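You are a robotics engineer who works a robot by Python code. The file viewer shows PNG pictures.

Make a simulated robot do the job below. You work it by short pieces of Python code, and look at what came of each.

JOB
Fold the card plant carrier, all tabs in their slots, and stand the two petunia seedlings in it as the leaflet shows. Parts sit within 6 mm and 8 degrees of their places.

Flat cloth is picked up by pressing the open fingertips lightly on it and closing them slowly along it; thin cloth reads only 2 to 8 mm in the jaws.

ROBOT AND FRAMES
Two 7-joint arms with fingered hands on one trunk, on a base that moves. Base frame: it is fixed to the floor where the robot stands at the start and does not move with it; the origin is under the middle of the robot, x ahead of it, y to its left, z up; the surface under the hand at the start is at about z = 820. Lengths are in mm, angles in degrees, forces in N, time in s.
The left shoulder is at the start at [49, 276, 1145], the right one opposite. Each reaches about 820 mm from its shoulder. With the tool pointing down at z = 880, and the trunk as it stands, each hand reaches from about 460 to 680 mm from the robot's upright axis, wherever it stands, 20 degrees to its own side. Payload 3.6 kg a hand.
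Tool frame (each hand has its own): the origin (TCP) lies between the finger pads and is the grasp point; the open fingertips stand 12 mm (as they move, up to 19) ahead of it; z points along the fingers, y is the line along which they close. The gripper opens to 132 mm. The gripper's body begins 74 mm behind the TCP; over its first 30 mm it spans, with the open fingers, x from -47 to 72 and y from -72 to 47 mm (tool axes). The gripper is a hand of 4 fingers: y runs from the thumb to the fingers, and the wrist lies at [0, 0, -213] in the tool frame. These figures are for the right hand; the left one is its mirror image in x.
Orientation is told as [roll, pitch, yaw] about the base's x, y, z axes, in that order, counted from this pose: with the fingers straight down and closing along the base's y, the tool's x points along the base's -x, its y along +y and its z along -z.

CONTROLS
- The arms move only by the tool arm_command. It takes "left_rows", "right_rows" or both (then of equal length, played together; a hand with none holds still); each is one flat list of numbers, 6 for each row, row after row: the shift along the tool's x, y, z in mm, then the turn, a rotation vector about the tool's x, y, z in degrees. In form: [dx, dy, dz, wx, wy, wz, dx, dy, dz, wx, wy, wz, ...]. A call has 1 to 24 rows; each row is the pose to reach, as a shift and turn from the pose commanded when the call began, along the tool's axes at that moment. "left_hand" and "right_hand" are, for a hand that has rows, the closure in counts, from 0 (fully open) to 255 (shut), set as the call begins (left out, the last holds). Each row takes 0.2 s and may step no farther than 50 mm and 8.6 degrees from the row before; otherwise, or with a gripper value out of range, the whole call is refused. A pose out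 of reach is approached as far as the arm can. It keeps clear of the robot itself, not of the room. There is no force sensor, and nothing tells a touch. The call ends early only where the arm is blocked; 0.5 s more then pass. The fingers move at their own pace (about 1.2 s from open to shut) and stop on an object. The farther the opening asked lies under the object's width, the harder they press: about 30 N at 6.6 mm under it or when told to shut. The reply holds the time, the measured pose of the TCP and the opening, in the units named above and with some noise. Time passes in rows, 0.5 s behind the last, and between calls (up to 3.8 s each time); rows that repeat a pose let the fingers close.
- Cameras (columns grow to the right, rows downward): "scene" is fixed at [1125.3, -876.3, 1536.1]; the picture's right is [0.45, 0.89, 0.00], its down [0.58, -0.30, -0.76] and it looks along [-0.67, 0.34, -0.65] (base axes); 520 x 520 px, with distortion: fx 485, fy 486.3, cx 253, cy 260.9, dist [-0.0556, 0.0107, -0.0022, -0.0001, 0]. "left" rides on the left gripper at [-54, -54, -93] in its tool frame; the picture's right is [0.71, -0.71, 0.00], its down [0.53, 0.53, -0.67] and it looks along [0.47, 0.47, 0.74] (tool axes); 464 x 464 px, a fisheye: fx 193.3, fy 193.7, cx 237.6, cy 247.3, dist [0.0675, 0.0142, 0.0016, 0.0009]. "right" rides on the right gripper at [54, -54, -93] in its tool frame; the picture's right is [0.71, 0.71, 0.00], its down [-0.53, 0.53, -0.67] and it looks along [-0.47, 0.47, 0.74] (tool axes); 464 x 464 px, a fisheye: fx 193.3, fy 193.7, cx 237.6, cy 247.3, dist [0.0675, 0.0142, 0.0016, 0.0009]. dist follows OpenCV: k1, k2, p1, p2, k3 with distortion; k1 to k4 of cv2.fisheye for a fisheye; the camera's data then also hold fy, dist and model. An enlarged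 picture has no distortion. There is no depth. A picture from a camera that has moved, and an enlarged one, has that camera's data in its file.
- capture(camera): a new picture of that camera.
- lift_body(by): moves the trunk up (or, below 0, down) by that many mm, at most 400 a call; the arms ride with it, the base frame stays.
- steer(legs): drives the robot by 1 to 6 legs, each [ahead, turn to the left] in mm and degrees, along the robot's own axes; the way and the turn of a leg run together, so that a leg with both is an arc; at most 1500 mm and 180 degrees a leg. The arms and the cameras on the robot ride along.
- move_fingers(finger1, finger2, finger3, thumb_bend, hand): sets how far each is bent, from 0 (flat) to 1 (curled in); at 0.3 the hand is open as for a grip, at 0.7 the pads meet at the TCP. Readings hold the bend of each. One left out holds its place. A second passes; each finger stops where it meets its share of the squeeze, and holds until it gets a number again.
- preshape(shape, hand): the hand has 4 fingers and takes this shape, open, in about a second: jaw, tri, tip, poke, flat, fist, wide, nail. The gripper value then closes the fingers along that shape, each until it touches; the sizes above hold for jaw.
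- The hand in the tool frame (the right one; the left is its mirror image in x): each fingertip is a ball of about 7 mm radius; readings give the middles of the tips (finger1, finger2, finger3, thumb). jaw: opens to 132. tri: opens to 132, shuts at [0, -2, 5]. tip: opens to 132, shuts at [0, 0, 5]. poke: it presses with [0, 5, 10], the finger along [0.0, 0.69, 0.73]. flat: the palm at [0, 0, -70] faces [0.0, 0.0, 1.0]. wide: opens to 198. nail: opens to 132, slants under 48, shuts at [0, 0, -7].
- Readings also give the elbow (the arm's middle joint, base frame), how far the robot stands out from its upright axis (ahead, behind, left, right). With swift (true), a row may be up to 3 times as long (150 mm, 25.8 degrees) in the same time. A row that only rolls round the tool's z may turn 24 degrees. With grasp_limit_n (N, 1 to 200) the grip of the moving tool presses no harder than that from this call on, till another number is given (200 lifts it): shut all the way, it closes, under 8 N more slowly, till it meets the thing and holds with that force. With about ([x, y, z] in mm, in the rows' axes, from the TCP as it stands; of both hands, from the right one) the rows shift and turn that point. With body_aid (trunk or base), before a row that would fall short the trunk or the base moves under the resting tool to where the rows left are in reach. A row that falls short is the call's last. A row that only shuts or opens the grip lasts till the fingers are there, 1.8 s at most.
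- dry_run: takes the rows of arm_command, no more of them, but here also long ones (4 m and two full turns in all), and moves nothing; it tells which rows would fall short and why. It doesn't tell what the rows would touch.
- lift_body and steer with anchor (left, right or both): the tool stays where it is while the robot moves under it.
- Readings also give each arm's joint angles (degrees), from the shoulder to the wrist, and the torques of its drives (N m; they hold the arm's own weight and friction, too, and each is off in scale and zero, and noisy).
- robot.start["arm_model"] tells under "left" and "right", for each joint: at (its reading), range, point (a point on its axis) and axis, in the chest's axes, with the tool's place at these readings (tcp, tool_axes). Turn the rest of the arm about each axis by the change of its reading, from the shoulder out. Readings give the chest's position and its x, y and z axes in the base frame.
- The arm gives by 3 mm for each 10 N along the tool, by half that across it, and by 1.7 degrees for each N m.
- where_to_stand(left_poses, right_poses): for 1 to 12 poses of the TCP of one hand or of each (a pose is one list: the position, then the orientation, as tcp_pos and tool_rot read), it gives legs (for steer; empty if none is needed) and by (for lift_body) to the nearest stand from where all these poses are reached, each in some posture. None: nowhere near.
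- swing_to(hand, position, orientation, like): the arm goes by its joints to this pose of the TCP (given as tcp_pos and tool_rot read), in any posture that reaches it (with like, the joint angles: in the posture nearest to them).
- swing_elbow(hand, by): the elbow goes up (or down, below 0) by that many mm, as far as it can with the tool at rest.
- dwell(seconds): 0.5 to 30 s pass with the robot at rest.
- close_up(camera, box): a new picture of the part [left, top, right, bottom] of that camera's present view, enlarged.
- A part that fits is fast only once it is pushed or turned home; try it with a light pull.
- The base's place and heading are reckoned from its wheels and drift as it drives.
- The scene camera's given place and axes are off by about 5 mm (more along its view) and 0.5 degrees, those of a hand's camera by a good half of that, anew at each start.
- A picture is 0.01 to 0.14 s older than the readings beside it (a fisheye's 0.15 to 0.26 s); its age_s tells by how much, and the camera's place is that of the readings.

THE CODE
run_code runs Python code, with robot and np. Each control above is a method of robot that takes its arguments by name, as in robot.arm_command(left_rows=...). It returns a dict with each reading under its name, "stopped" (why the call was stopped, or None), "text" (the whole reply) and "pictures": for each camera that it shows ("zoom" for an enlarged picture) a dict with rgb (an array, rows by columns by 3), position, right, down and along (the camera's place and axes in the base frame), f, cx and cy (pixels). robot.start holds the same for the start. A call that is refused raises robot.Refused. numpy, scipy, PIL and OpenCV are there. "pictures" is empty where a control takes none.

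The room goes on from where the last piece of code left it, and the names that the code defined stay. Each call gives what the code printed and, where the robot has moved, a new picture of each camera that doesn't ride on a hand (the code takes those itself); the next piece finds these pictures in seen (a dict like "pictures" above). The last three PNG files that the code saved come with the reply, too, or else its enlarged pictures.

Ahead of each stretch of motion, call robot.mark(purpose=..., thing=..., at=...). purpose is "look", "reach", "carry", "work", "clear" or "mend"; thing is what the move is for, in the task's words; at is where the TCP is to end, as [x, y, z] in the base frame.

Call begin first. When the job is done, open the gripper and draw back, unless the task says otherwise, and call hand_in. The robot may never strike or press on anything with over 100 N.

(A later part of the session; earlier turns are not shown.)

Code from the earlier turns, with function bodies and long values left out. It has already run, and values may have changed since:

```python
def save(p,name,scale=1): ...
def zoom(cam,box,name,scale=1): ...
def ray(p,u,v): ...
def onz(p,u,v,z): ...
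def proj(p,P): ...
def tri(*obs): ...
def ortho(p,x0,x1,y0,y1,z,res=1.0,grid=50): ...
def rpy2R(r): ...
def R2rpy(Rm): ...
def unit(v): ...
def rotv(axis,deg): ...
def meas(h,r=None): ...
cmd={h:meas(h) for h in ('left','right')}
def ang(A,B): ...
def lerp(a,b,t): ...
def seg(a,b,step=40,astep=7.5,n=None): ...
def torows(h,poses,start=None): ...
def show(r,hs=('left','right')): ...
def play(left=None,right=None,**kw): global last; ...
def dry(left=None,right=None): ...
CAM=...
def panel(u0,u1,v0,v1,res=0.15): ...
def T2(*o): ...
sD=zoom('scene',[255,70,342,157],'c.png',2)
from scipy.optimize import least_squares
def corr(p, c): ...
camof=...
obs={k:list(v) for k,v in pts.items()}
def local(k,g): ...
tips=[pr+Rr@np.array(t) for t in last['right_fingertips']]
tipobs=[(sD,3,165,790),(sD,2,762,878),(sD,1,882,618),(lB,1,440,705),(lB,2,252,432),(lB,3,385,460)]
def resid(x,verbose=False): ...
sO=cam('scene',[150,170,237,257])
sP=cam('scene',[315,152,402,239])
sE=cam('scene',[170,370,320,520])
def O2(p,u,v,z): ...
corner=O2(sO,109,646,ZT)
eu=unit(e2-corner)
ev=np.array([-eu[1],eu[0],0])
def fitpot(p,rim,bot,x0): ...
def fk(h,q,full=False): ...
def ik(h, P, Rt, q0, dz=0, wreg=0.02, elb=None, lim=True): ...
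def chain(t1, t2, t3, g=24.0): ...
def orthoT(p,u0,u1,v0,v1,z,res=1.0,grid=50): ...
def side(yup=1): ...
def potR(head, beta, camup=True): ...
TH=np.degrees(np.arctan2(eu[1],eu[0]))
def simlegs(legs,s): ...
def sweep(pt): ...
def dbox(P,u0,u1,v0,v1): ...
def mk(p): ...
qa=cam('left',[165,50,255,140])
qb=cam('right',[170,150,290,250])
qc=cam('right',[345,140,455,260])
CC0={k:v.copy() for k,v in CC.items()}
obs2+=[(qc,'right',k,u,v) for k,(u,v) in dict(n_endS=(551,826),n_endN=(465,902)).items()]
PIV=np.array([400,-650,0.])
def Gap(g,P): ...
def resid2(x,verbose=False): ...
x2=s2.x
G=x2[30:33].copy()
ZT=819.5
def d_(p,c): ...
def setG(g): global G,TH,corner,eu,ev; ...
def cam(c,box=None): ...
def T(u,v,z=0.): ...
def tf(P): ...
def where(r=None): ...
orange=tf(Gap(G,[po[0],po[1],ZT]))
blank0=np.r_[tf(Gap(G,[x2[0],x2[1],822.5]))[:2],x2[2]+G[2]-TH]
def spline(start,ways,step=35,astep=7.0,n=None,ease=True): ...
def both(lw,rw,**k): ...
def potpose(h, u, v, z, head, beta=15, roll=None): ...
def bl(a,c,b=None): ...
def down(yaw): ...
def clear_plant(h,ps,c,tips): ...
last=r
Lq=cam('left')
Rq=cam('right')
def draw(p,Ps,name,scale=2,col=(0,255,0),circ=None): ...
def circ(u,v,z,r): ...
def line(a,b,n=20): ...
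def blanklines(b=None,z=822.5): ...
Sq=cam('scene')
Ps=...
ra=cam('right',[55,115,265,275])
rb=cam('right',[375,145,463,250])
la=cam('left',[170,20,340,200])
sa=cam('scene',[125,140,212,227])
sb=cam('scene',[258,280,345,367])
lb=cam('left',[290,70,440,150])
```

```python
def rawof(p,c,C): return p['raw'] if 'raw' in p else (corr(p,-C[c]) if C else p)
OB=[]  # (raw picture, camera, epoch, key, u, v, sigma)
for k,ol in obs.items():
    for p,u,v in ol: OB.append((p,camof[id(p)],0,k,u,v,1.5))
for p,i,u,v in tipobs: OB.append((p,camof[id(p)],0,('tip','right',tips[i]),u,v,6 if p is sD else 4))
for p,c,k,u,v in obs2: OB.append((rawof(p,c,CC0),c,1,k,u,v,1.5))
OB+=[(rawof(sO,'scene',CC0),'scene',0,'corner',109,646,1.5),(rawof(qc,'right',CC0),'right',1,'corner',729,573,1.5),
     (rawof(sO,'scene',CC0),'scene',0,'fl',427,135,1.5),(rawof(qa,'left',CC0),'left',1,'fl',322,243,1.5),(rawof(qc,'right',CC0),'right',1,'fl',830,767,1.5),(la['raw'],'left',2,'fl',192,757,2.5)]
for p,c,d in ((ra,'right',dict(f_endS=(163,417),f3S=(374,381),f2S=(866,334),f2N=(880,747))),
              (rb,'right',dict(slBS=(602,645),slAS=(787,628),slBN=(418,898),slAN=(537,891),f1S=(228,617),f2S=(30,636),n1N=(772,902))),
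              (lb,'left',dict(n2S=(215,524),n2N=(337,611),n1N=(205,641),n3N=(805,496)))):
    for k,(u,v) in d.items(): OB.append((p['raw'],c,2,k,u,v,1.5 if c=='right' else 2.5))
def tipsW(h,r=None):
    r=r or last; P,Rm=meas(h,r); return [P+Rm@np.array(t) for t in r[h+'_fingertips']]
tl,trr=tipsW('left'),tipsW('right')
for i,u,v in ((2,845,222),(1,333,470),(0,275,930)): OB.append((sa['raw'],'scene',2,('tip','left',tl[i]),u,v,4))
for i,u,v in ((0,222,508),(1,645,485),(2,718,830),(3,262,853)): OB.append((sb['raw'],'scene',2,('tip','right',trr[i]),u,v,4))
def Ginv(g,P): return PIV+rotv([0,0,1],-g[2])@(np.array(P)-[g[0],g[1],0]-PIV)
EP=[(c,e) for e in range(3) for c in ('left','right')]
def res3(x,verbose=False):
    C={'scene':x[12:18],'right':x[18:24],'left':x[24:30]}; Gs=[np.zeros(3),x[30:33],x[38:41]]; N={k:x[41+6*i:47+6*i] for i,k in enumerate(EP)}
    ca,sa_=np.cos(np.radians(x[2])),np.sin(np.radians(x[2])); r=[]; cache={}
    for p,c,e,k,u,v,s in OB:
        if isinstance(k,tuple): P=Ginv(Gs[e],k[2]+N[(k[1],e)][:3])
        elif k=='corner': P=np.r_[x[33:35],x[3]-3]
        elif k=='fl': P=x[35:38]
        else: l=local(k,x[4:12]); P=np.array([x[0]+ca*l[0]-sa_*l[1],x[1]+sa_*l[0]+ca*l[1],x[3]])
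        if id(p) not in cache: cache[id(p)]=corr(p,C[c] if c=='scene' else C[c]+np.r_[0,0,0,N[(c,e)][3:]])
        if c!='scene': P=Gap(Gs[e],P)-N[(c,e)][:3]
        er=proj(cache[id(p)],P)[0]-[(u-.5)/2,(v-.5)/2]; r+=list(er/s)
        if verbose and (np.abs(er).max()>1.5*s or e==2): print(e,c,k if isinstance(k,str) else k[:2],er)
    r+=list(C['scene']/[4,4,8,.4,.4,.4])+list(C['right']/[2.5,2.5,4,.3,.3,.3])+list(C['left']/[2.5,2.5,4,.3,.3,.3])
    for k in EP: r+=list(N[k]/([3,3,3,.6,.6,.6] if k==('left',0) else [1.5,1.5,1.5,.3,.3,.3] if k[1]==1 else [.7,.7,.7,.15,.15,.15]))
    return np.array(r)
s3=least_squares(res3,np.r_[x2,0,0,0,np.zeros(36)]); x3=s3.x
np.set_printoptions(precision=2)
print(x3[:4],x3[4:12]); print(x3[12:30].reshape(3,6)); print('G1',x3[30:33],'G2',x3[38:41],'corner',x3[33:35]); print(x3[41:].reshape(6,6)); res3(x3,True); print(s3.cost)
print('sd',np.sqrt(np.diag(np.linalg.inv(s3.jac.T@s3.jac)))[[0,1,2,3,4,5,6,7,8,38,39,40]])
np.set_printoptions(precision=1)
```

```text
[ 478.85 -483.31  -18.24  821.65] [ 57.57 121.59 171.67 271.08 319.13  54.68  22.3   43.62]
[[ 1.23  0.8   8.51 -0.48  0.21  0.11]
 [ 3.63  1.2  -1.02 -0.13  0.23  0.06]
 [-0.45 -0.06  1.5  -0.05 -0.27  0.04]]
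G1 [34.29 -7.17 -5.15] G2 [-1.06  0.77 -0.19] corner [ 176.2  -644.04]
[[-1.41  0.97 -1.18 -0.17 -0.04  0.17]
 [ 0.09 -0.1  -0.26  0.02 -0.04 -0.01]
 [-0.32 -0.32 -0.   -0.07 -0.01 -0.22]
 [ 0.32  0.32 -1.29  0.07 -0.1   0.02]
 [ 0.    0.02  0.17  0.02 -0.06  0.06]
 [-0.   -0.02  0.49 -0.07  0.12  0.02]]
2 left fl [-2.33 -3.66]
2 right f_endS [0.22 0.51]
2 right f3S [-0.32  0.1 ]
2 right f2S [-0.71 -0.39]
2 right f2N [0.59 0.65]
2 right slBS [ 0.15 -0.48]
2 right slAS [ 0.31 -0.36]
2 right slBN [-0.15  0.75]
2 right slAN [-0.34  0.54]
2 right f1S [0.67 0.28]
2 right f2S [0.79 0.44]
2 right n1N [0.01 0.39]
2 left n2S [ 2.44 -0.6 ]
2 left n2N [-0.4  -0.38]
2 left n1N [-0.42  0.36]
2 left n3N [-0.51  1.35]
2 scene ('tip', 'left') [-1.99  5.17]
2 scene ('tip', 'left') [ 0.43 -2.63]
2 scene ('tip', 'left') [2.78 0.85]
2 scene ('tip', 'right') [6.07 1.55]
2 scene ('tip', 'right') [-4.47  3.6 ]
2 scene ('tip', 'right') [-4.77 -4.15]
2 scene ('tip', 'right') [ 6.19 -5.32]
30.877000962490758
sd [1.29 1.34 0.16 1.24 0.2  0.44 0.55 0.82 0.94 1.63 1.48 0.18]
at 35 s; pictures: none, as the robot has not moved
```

```python
CC={'scene':x3[12:18].copy(),'right':x3[18:24].copy(),'left':x3[24:30].copy()}
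ZT=819.0
corner_true=np.r_[x3[33:35],ZT]; eu_true=unit(O2(d_(sE,'scene'),357,1039,ZT)-corner_true)
po,_=fitpot(d_(sO,'scene'),[(306,470),(318,430),(345,402),(385,378),(715,392),(745,430),(750,460),(722,520),(640,570),(530,588),(420,577),(340,530)],[(428,895),(450,932),(500,957),(560,964),(620,956),(680,926),(708,885)],[272,-587,100,42,28])
pp,_=fitpot(d_(sP,'scene'),[(313,470),(325,430),(360,395),(420,371),(330,520),(400,568),(480,592),(570,599),(660,586)],[(322,880),(345,922),(400,955),(470,966),(530,957),(580,925)],[385,-220,100,42,28])
setG(x3[38:41])
orange=tf(Gap(G,[po[0],po[1],ZT])); purple=tf(Gap(G,[pp[0],pp[1],ZT])); blank0=np.r_[tf(Gap(G,[x3[0],x3[1],822]))[:2],x3[2]+G[2]-TH]
print('robot',where(),'orange',orange,po[2:],'purple',purple,'blank',blank0,TH)
Lq=cam('left'); Rq=cam('right')
draw(Lq,[circ(*orange[:2],ZT+97.9,40.2),circ(*orange[:2],ZT,27.7)]+blanklines(z=822),'l.png'); draw(Rq,blanklines(z=822),'r.png')
for h in ('left','right'): print(h,tf(cmd[h][0]),tf(meas(h)[0]))
M=[robot.capture(camera='scene') for _ in range(3)]; print([m.get('right_tcp_pos') for m in M])
```

```text
robot [ 350.  -406.9   89.3] orange [ 97.2  77.6 819. ] [97.7 40.1 27.6] purple [131.4 453.  819. ] blank [262.3 220.5  -6.2] -12.269579191286216
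left [ 57.2  39.7 950.3] [ 54.3  39.6 948.1]
right [449.2 197.5 858. ] [446.8 198.3 860. ]
[None, None, None]
at 35 s; pictures: l.png, r.png
```

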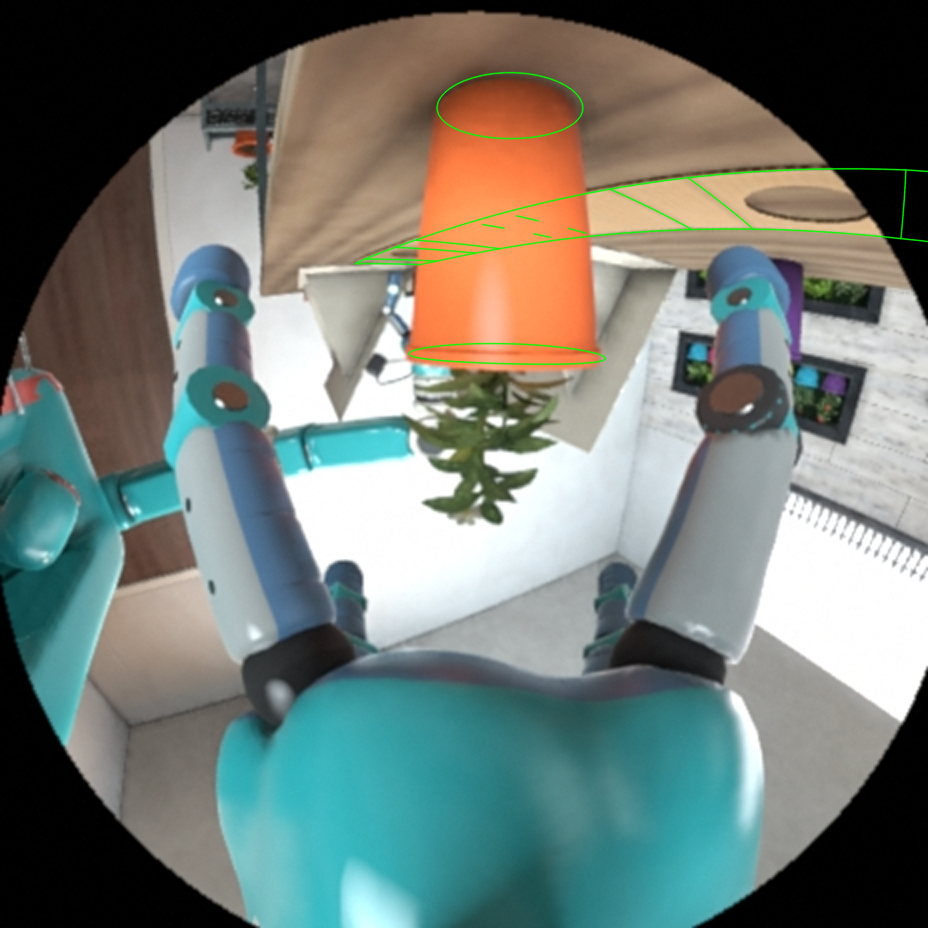

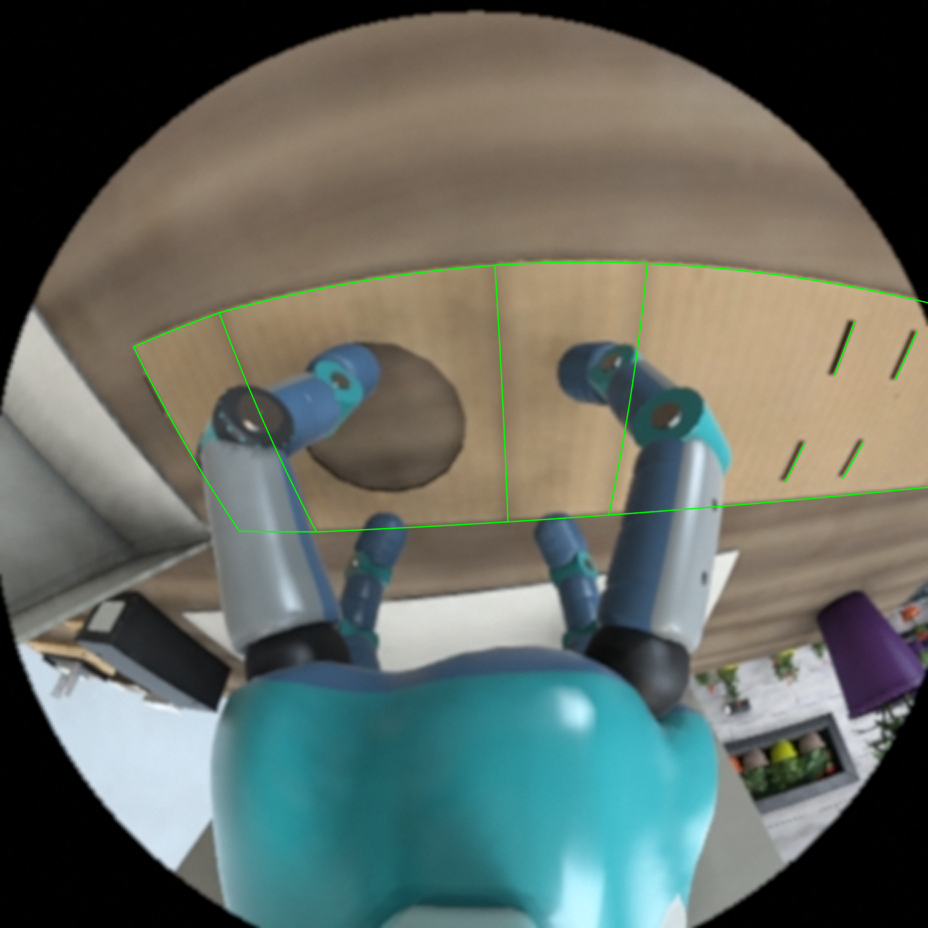

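```python
for h in ('left','right'): cmd[h]=meas(h)
hd=30; dv=np.array([np.cos(np.radians(hd)),np.sin(np.radians(hd))]); HP=ZT+79
oc=orange[:2]+1.0*dv+0.8*np.array([dv[1],-dv[0]])
gr=potpose('left',*oc,HP,hd); md=potpose('left',*(oc-32*dv),HP+2,hd)
CA,CX=177,0
cR=down(45+blank0[2])
pth=both([md,gr],[(T(*bl(CA,CX),848),cR),(T(*bl(CA,CX),837.5),cR)],step=14)
robot.mark(purpose='reach',thing='orange petunia seedling and card blank',at=[float(x) for x in gr[0]])
r=play(**pth,right_hand=35,grasp_limit_n=20)
print(r['right_fingertips'],[tf(p) for p in tipsW('right')],[tf(p) for p in tipsW('left')])
Lq=cam('left'); Rq=cam('right')
draw(Lq,[circ(*orange[:2],ZT+97.9,40.2),circ(*orange[:2],ZT,27.7)],'l.png'); draw(Rq,blanklines(z=822),'r.png')
save(cam('scene',[150,165,237,252]),'s.png',2)
```

```text
t 36.3 stopped None
left [ 292.1 -585.4  942.8] [ 69.4  43.  -86.3] err [-1.7  0.5  2. ] 0.4 gap 108.2 q [ 12.   49.   -4.2 109.5 103.1 -49.1 -94. ]
right [ 646.6 -540.1  836.5] [ 0.  -0.2 26.5] err [ 0.4 -1.3 -1. ] 0.2 gap 113.7 q [ 86.4   7.1 -74.7  22.4  87.2 -81.7  -8.5]
[[63.5, 0.8, 5.7], [0.1, 62.9, 6.2], [-62.9, 0.3, 6.2], [-0.3, -64.6, 5.0]] [array([388.9, 161.2, 830.6]), array([399.5, 249.3, 830.3]), array([487.8, 239.9, 830.5]), array([479.6, 150.1, 831.5])] [array([117.3,  18.1, 884. ]), array([144.3,  40. , 998.3]), array([ 87. , 137.7, 998.2]), array([ 55. , 124. , 883.6])]
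at 36 s; pictures: scene, l.png, r.png, s.png
```

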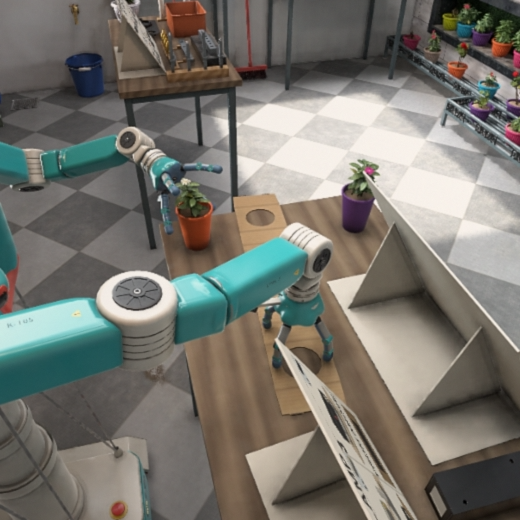

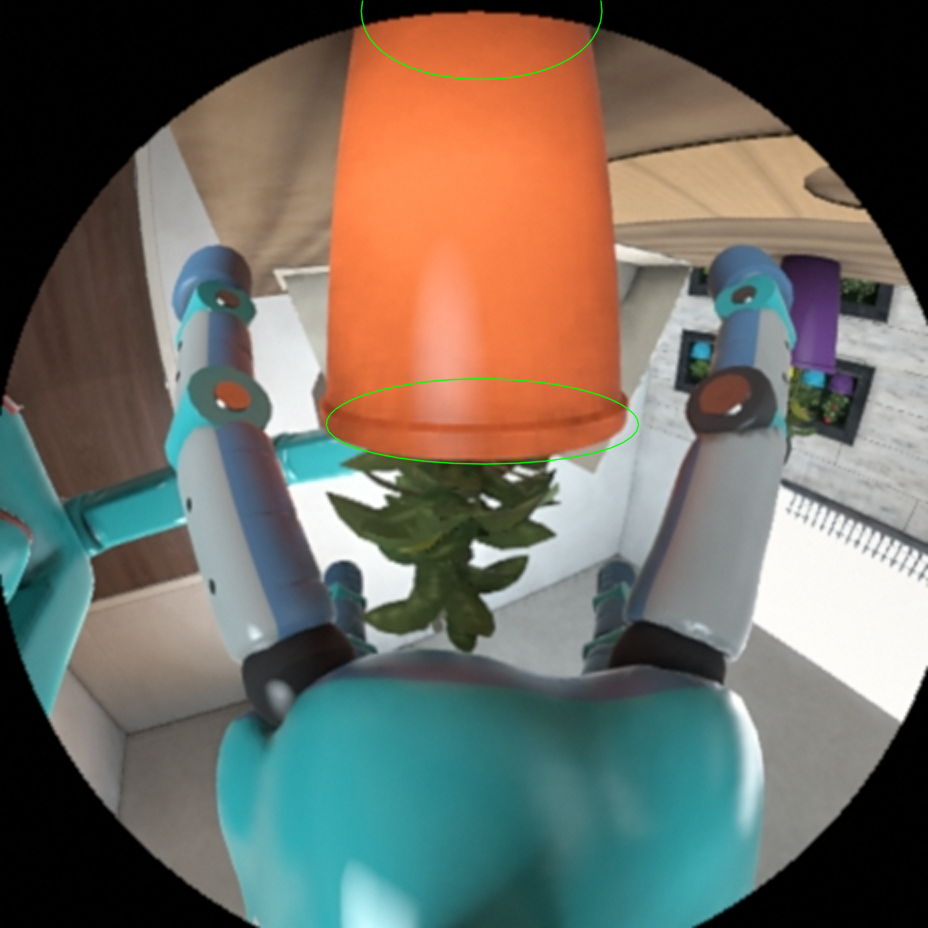

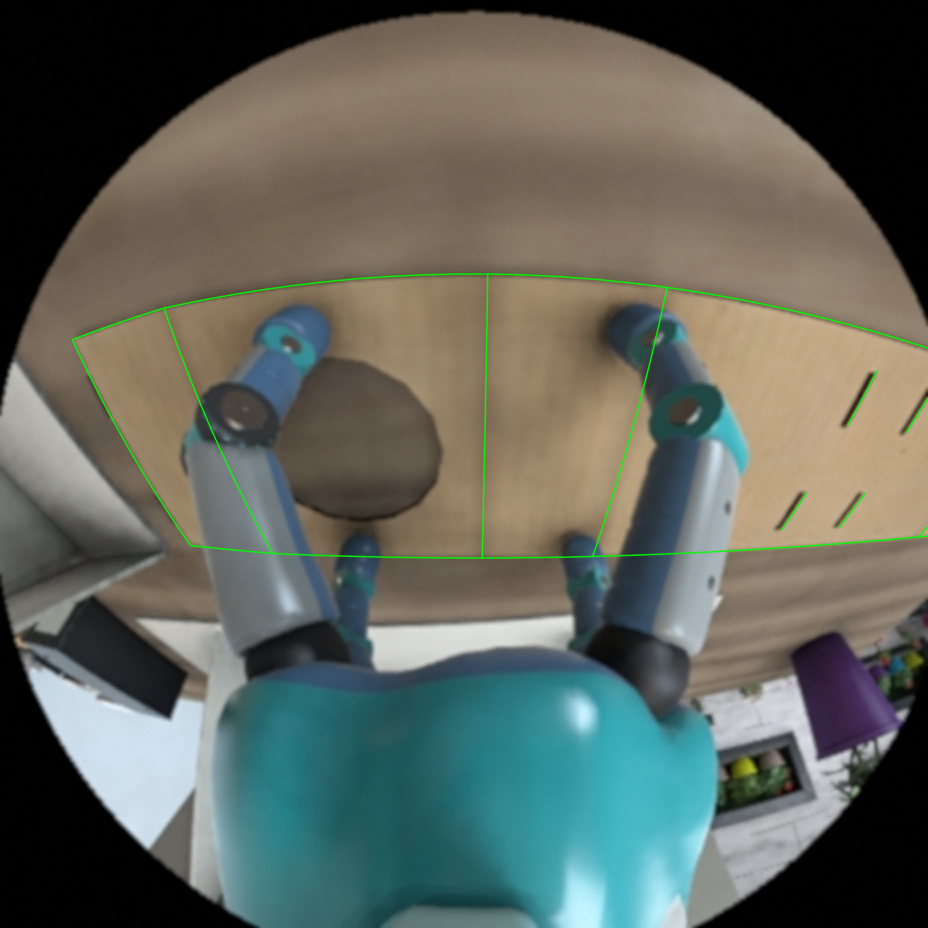

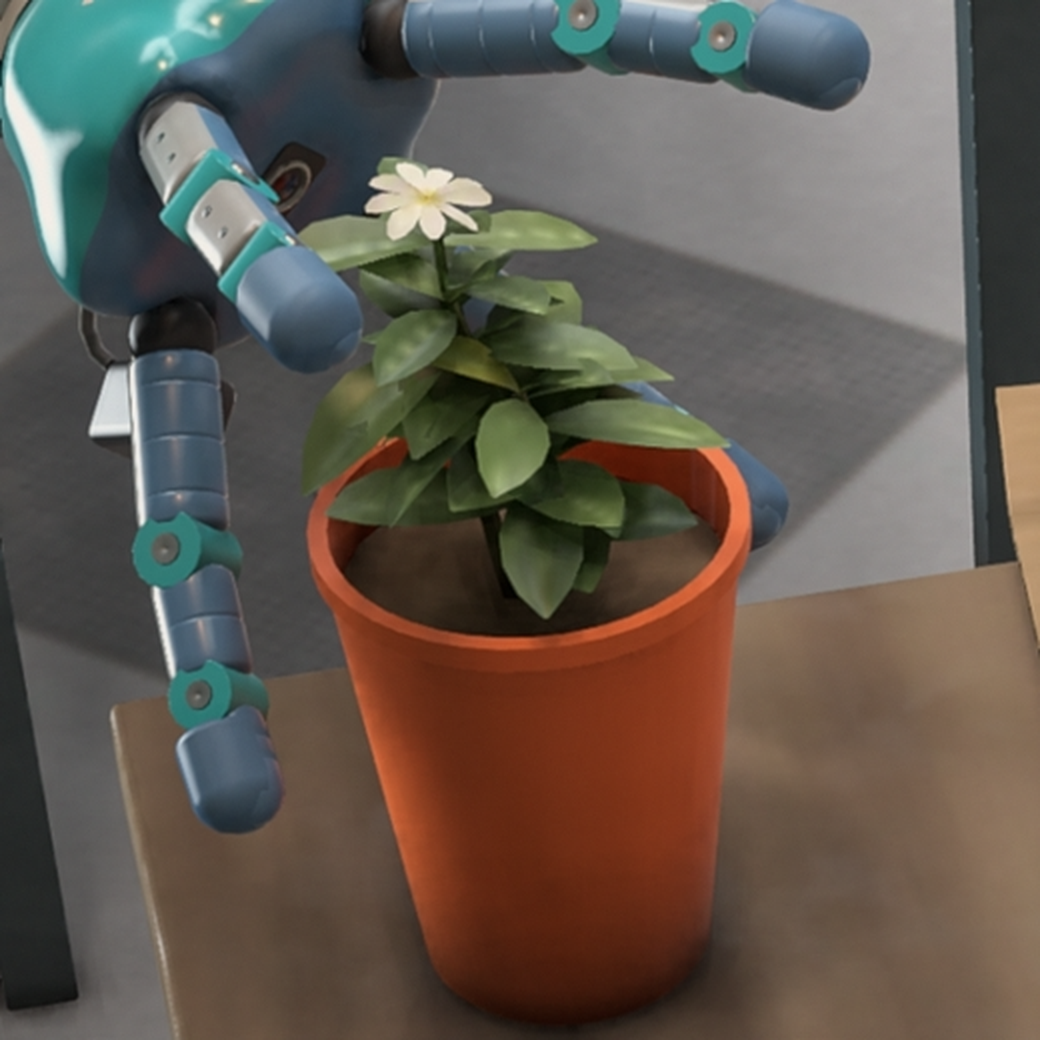

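```python
r=robot.move_fingers(finger1=0.47,thumb_bend=0.47,hand='left'); last=r
print(r['left_bend'],r['left_fingertips'],r['left_finger_gap'],[tf(p) for p in tipsW('left')]); show(r); print(r['right_fingertips'])
Lq=cam('left'); draw(Lq,[circ(*orange[:2],ZT+97.9,40.2),circ(*orange[:2],ZT,27.7)],'l.png')
save(cam('scene',[150,165,237,252]),'s.png',2)
```

```text
[0.37, 0.22, 0.22, 0.29] [[-59.8, 0.1, 7.7], [0.7, 80.7, 1.0], [80.9, 0.7, 0.9], [0.3, -71.2, 6.3]] 78.2 [array([120.7,  42.2, 900.2]), array([144.3,  39.8, 998.4]), array([ 87. , 137.5, 998.3]), array([ 70.8, 120.6, 892.7])]
t 37.6 stopped None
left [ 292.1 -585.6  942.9] [ 69.4  43.  -86.3] err [-1.7  0.3  2.1] 0.4 gap 78.2 q [ 11.9  49.1  -4.2 109.5 103.1 -49.1 -94. ]
right [ 646.4 -540.2  836.3] [ 0.  -0.2 26.5] err [ 0.2 -1.4 -1.2] 0.2 gap 113.7 q [ 86.4   7.  -74.7  22.4  87.1 -81.7  -8.5]
[[63.5, 0.8, 5.7], [0.1, 62.9, 6.2], [-62.9, 0.3, 6.2], [-0.3, -64.6, 5.0]]
at 38 s; pictures: scene, l.png, s.png
```

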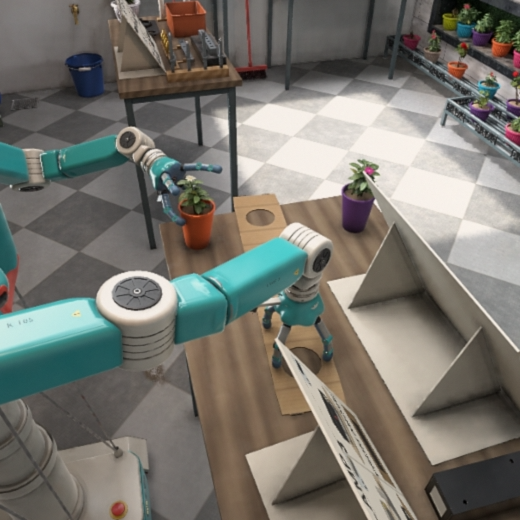

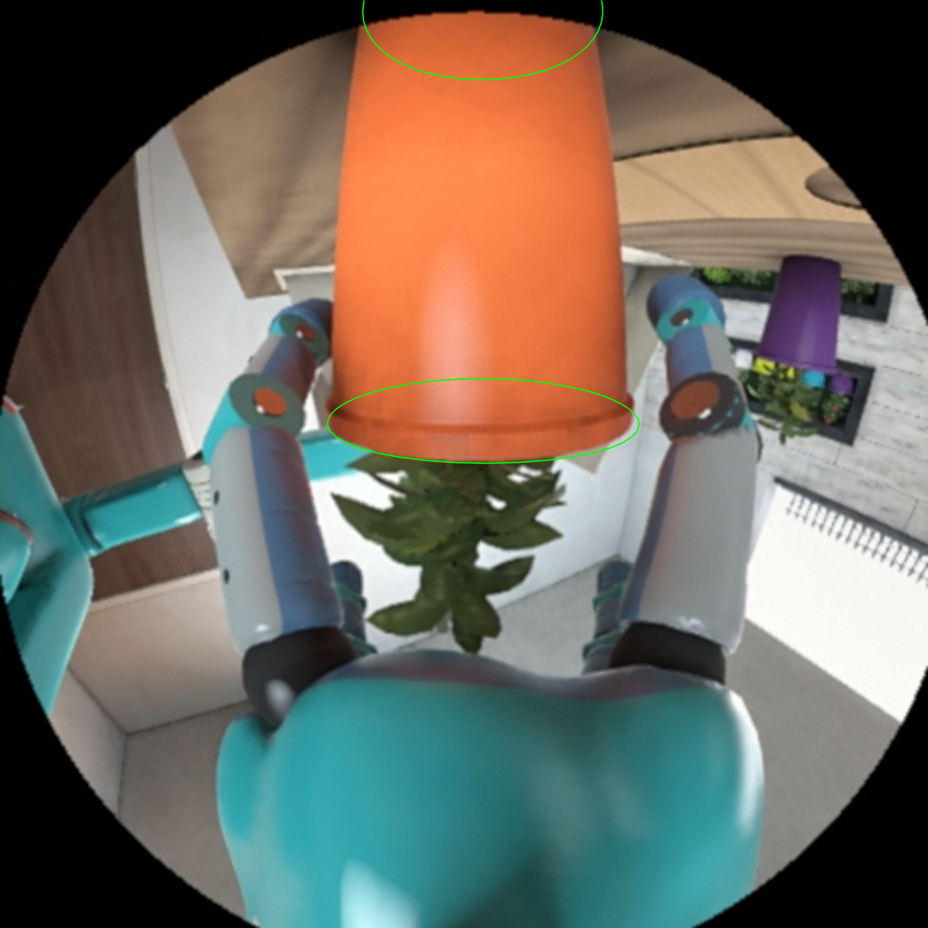

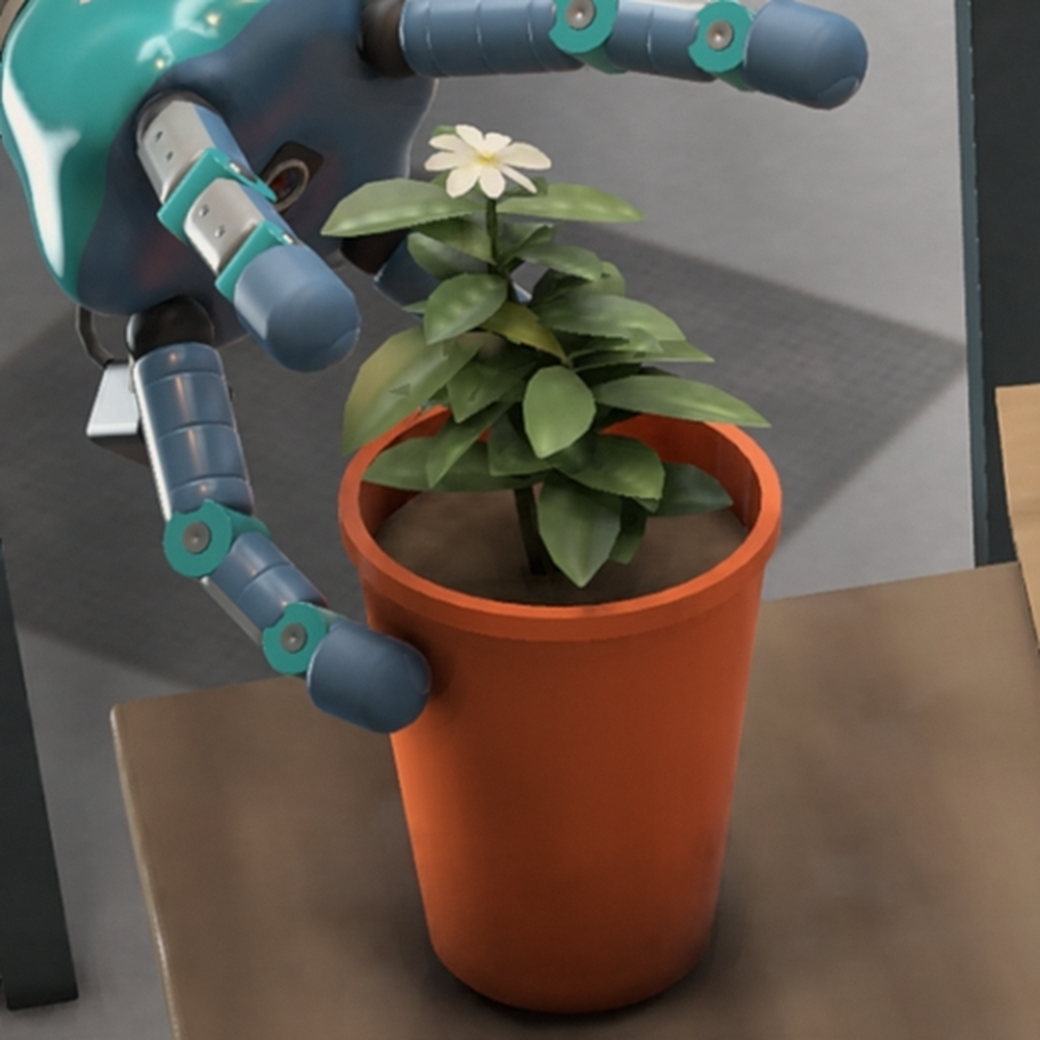

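```python
r=robot.dwell(seconds=0.8); last=r
print(r['left_bend'],r['left_fingertips'],r['left_finger_gap'],[tf(p) for p in tipsW('left')]); show(r)
Lq=cam('left'); draw(Lq,[circ(*orange[:2],ZT+97.9,40.2),circ(*orange[:2],ZT,27.7)],'l.png')
draw(cam('scene',[150,165,237,252]),[circ(*orange[:2],ZT+97.9,40.2),circ(*orange[:2],ZT,27.7)],'s.png');
```

```text
[0.44, 0.22, 0.22, 0.33] [[-48.8, 0.3, 7.3], [0.7, 80.7, 1.0], [80.9, 0.7, 0.9], [0.4, -66.8, 4.4]] 68.0 [array([118.1,  50. , 907.5]), array([144.2,  39.8, 997.9]), array([ 86.8, 137.5, 998.2]), array([ 71.3, 117.9, 896.1])]
t 38.9 stopped None
left [ 292.  -585.3  942.6] [ 69.5  43.2 -86.2] err [-1.8  0.6  1.8] 0.5 gap 68.0 q [ 11.9  49.   -4.2 109.5 103.1 -49.1 -94.1]
right [ 646.5 -540.   836.3] [ 0.  -0.2 26.5] err [ 0.3 -1.2 -1.2] 0.2 gap 113.7 q [ 86.4   7.  -74.7  22.4  87.1 -81.7  -8.5]
at 39 s; pictures: scene, l.png, s.png
```

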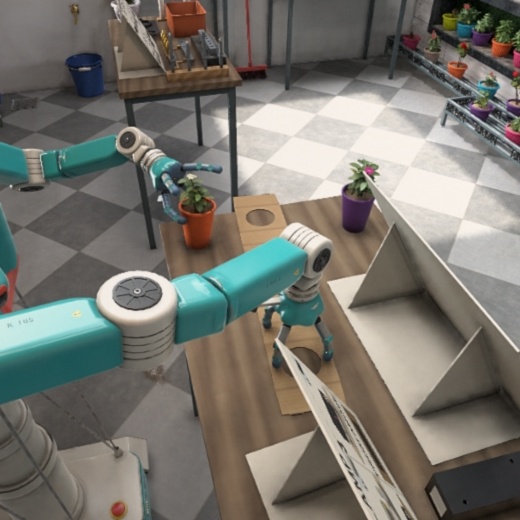

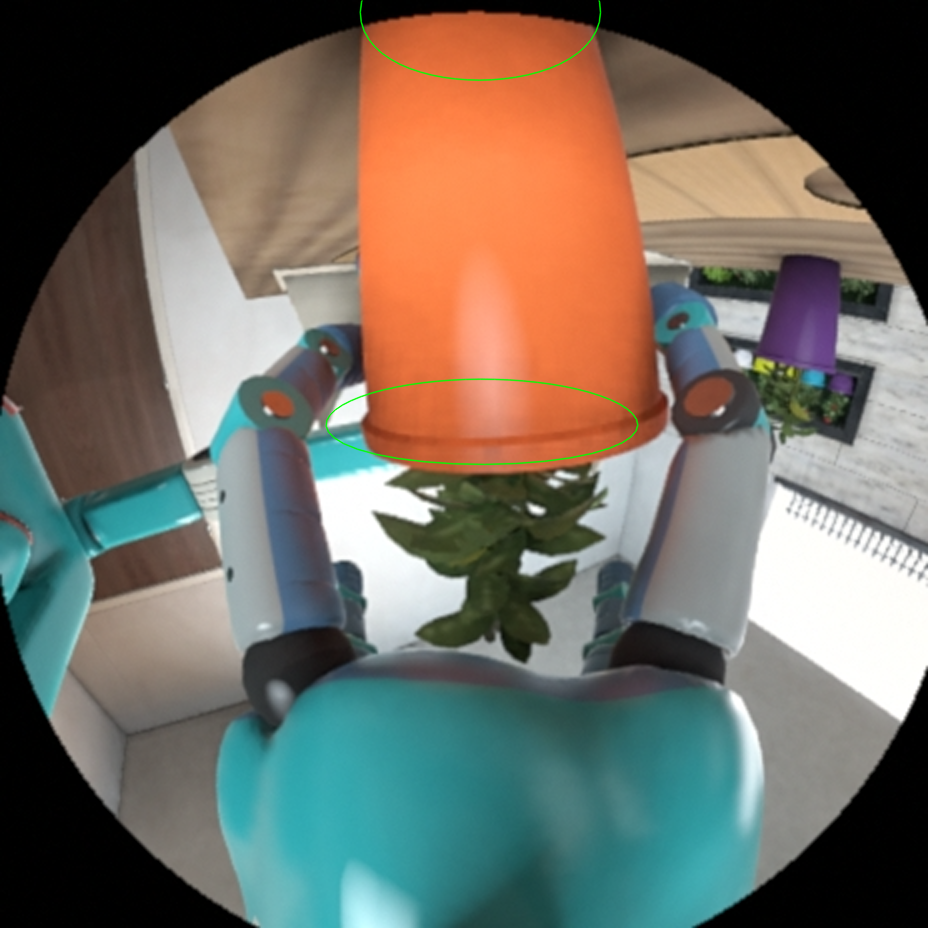

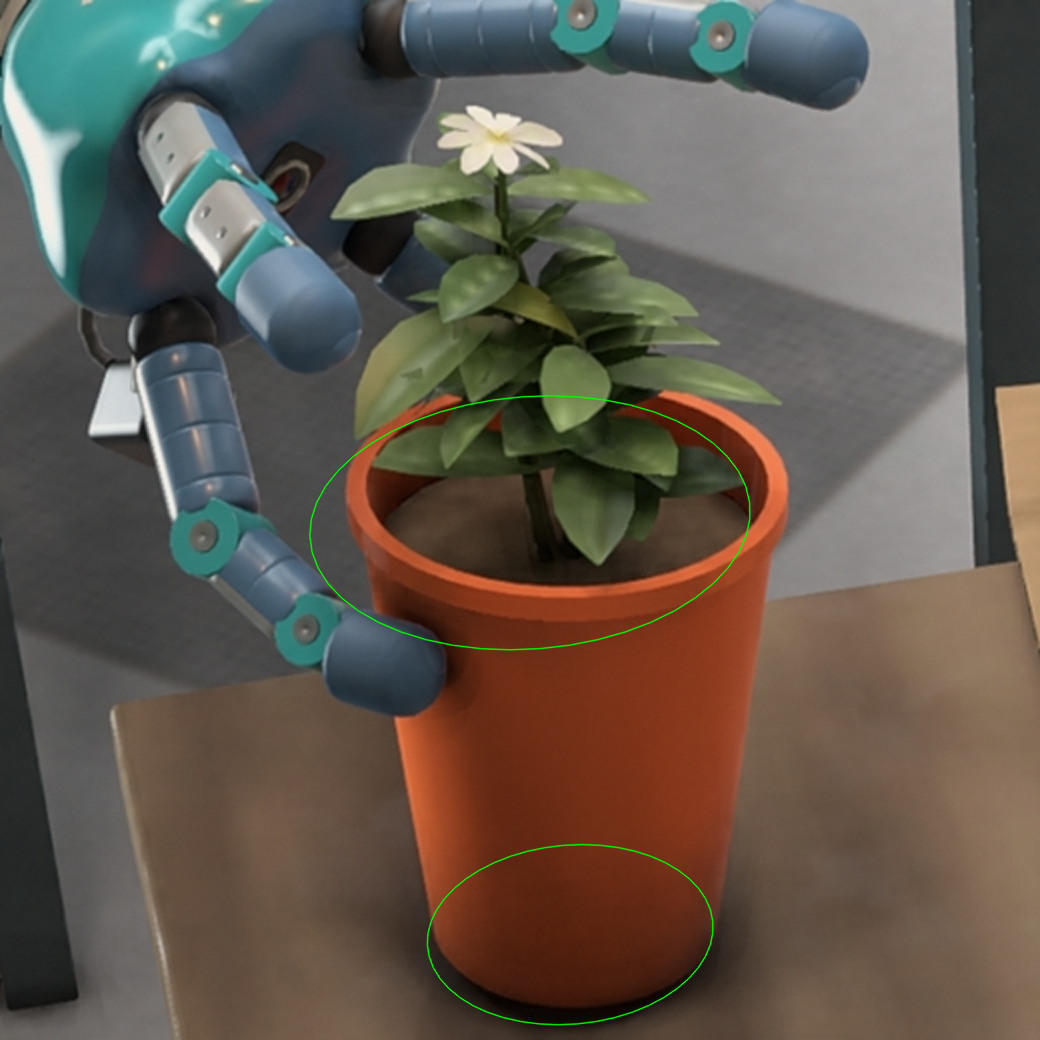

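```python
def about(pose,P,Rw): return P+Rw@(pose[0]-P),Rw@pose[1]
tl=tipsW('left'); pin=(tl[0]+tl[3])/2
hv=eu*dv[0]+ev*dv[1]
lp=about(cmd['left'],pin,rotv(hv,6)); lp=(lp[0]+[0,0,36],lp[1])
rp=(cmd['right'][0]+[0,0,-4.5],cmd['right'][1])
robot.mark(purpose='carry',thing='orange petunia seedling',at=[float(x) for x in lp[0]])
r=play(left=seg(cmd['left'],lp,n=4),right=seg(cmd['right'],rp,n=4))
print(r['left_fingertips'],r['right_fingertips'],[tf(p) for p in tipsW('right')],r['right_joint torques'])
Lq=cam('left'); save(Lq,'l.png',2)
sa=cam('scene',[148,150,242,244]); save(sa,'s.png',2)
```

```text
t 40.1 stopped None
left [ 295.5 -590.5  978.6] [ 67.   49.1 -88.1] err [ 0.4 -0.8  2.8] 0.4 gap 68.4 q [ 12.9  52.7  -3.2 114.5 100.7 -47.  -91.6]
right [ 646.1 -538.9  833.4] [ 0.1 -0.1 26.6] err [-0.1 -0.1  0.4] 0.1 gap 112.2 q [ 86.5   5.8 -74.4  19.8  87.1 -81.5  -9.9]
[[-48.8, 0.3, 7.3], [0.7, 80.7, 1.0], [80.9, 0.7, 0.9], [-0.7, -69.0, 5.7]] [[63.8, -0.4, 3.6], [-0.1, 63.7, 4.9], [-64.4, -0.2, 4.9], [-0.3, -64.6, 5.0]] [array([388.7, 161. , 829.7]), array([398.3, 251. , 828.6]), array([488.4, 241.6, 828.6]), array([478.9, 151.3, 828.3])] [11.6, 2.96, 1.32, -0.59, 0.04, -0.38, -0.04]
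at 40 s; pictures: scene, l.png, s.png
```

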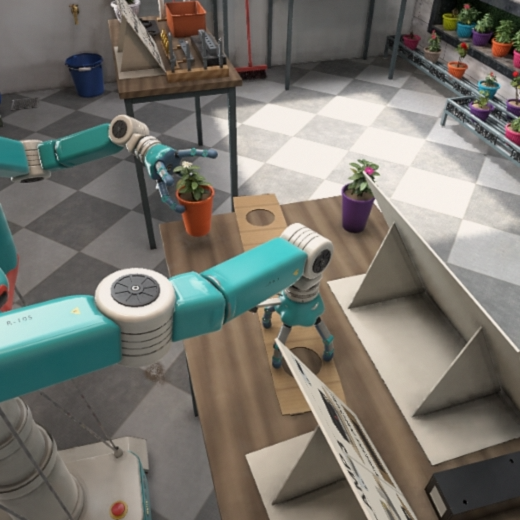

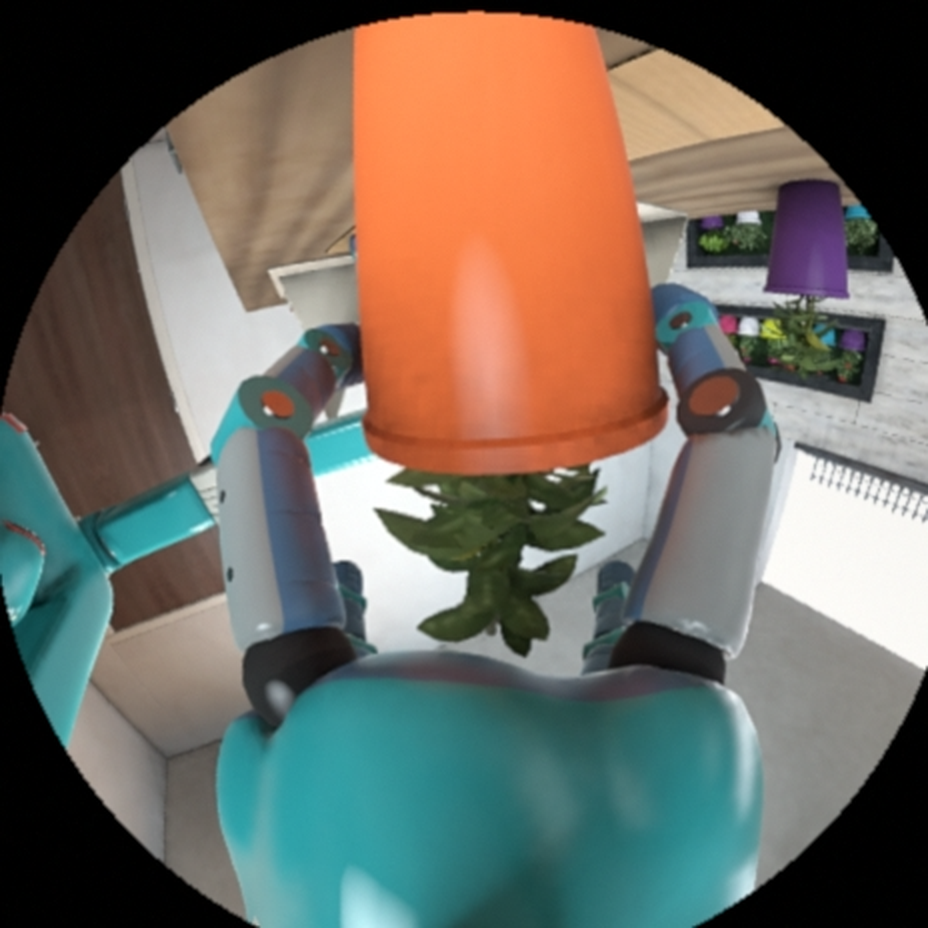

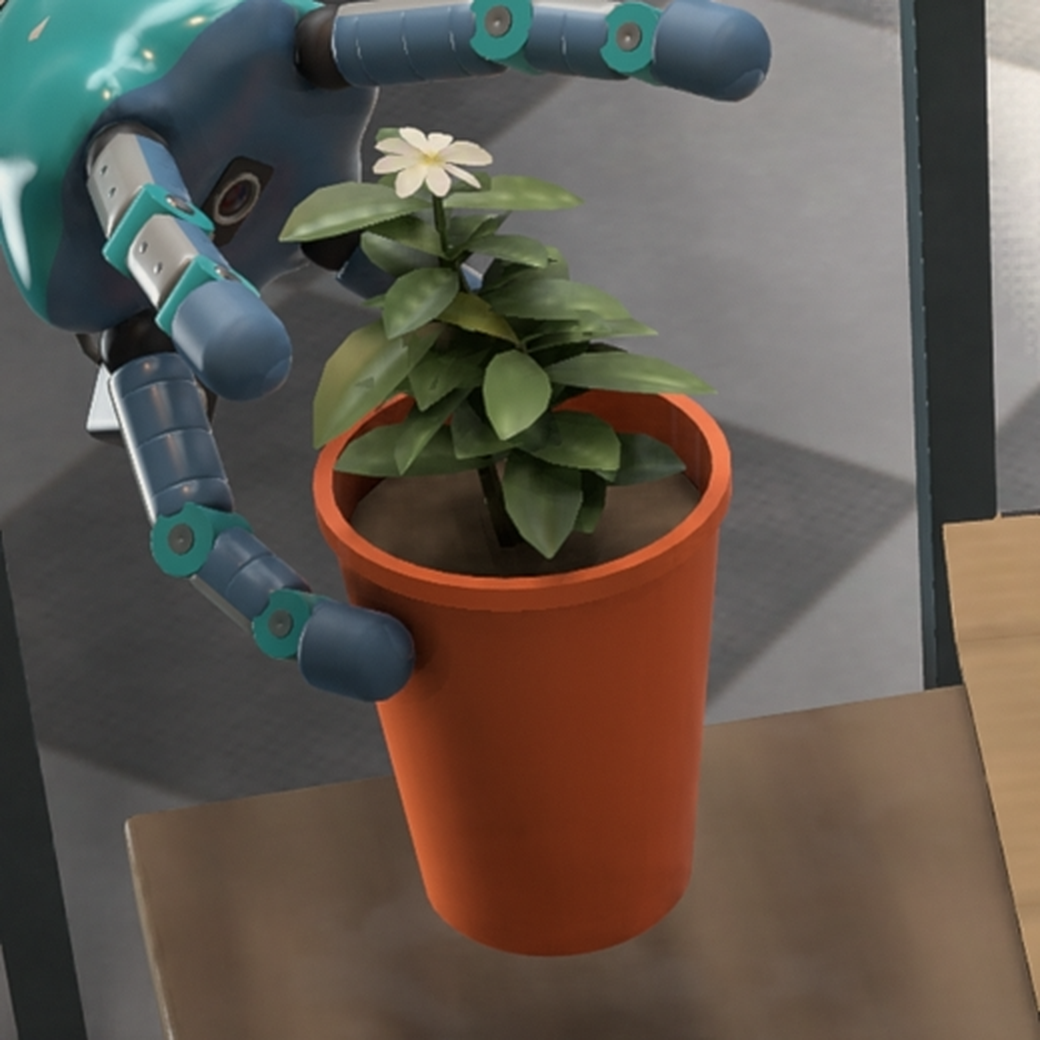

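```python
blankT=np.array([283,29.6,0.])
zr=cmd['right'][0][2]-1.0
def dragpose(b): return T(*bl(CA,CX,b),zr),down(45+b[2])
bm=np.array([266,120,-2.5])
tl=tipsW('left'); pin=(tl[0]+tl[3])/2; pinT=tf(pin); print(pinT)
def carry(pose,pin,to,dyaw):
    p=about(pose,pin,rotv([0,0,1],dyaw)); return p[0]+(to-pin),p[1]
park=np.array([190,218.])
lw=[carry(cmd['left'],pin,T(130,150,pin[2]),30),carry(cmd['left'],pin,T(*park,pin[2]-10),65)]
pth=both(lw,[dragpose(bm),dragpose(blankT)],step=16,astep=6)
print(len(pth['left'])); dry(**pth)
```

```text
[ 97.   83.9 937.5]
12
every row is in reach
left fingertips at the last pose, as now bent (base frame): [[448.0, -473.0, 929.0], [482.0, -459.0, 1016.0], [369.0, -445.0, 1028.0], [364.0, -468.0, 925.0]]
right fingertips at the last pose, as now bent (base frame): [[578.0, -747.0, 826.0], [596.0, -658.0, 825.0], [685.0, -677.0, 825.0], [666.0, -766.0, 825.0]]
at 40 s; pictures: scene
```

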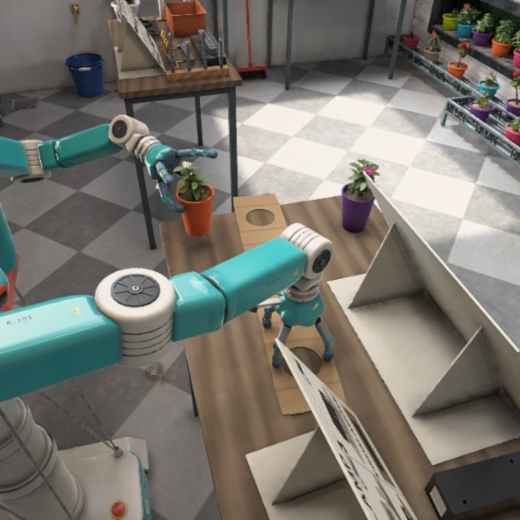

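```python
robot.mark(purpose='carry',thing='card blank',at=[float(x) for x in pth['right'][-1][0]])
r=play(**pth)
print(r['left_fingertips'],r['right_fingertips'],[tf(p) for p in tipsW('right')])
Rq=cam('right'); edge=[line(T(0,0,ZT),T(900,0,ZT),60),line(T(0,0,ZT),T(0,545,ZT),30)]
draw(Rq,blanklines(blankT,822)+edge,'r.png')
Lq=cam('left'); draw(Lq,blanklines(blankT,822),'l.png')
sa=cam('scene',[120,140,400,420]); draw(sa,blanklines(blankT,822),'s.png');
```

```text
t 43.0 stopped None
left [ 416.8 -466.9  967.7] [ 67.4  49.1 -22.9] err [-1.2  0.   1.9] 0.4 gap 68.5 q [ 33.3   1.6 -17.5 101.4 -29.6 -65.2 -16.1]
right [ 628.5 -709.6  833.3] [ 0.9 -0.3 32.6] err [-2.4  1.8  1.3] 1.0 gap 114.6 q [ 78.6  37.6 -79.5  98.9  81.2 -80.   31.4]
[[-48.8, 0.3, 7.3], [0.7, 80.7, 1.0], [80.9, 0.7, 0.9], [-0.7, -69.0, 5.7]] [[64.8, -0.6, 5.5], [-0.1, 63.7, 4.9], [-63.2, 0.6, 5.7], [-0.3, -64.6, 5.0]] [array([411.7, -15.2, 827.5]), array([412.3,  76.1, 829.4]), array([501.6,  75.9, 827.9]), array([503. , -14.7, 827.3])]
at 43 s; pictures: scene, r.png, l.png, s.png
```

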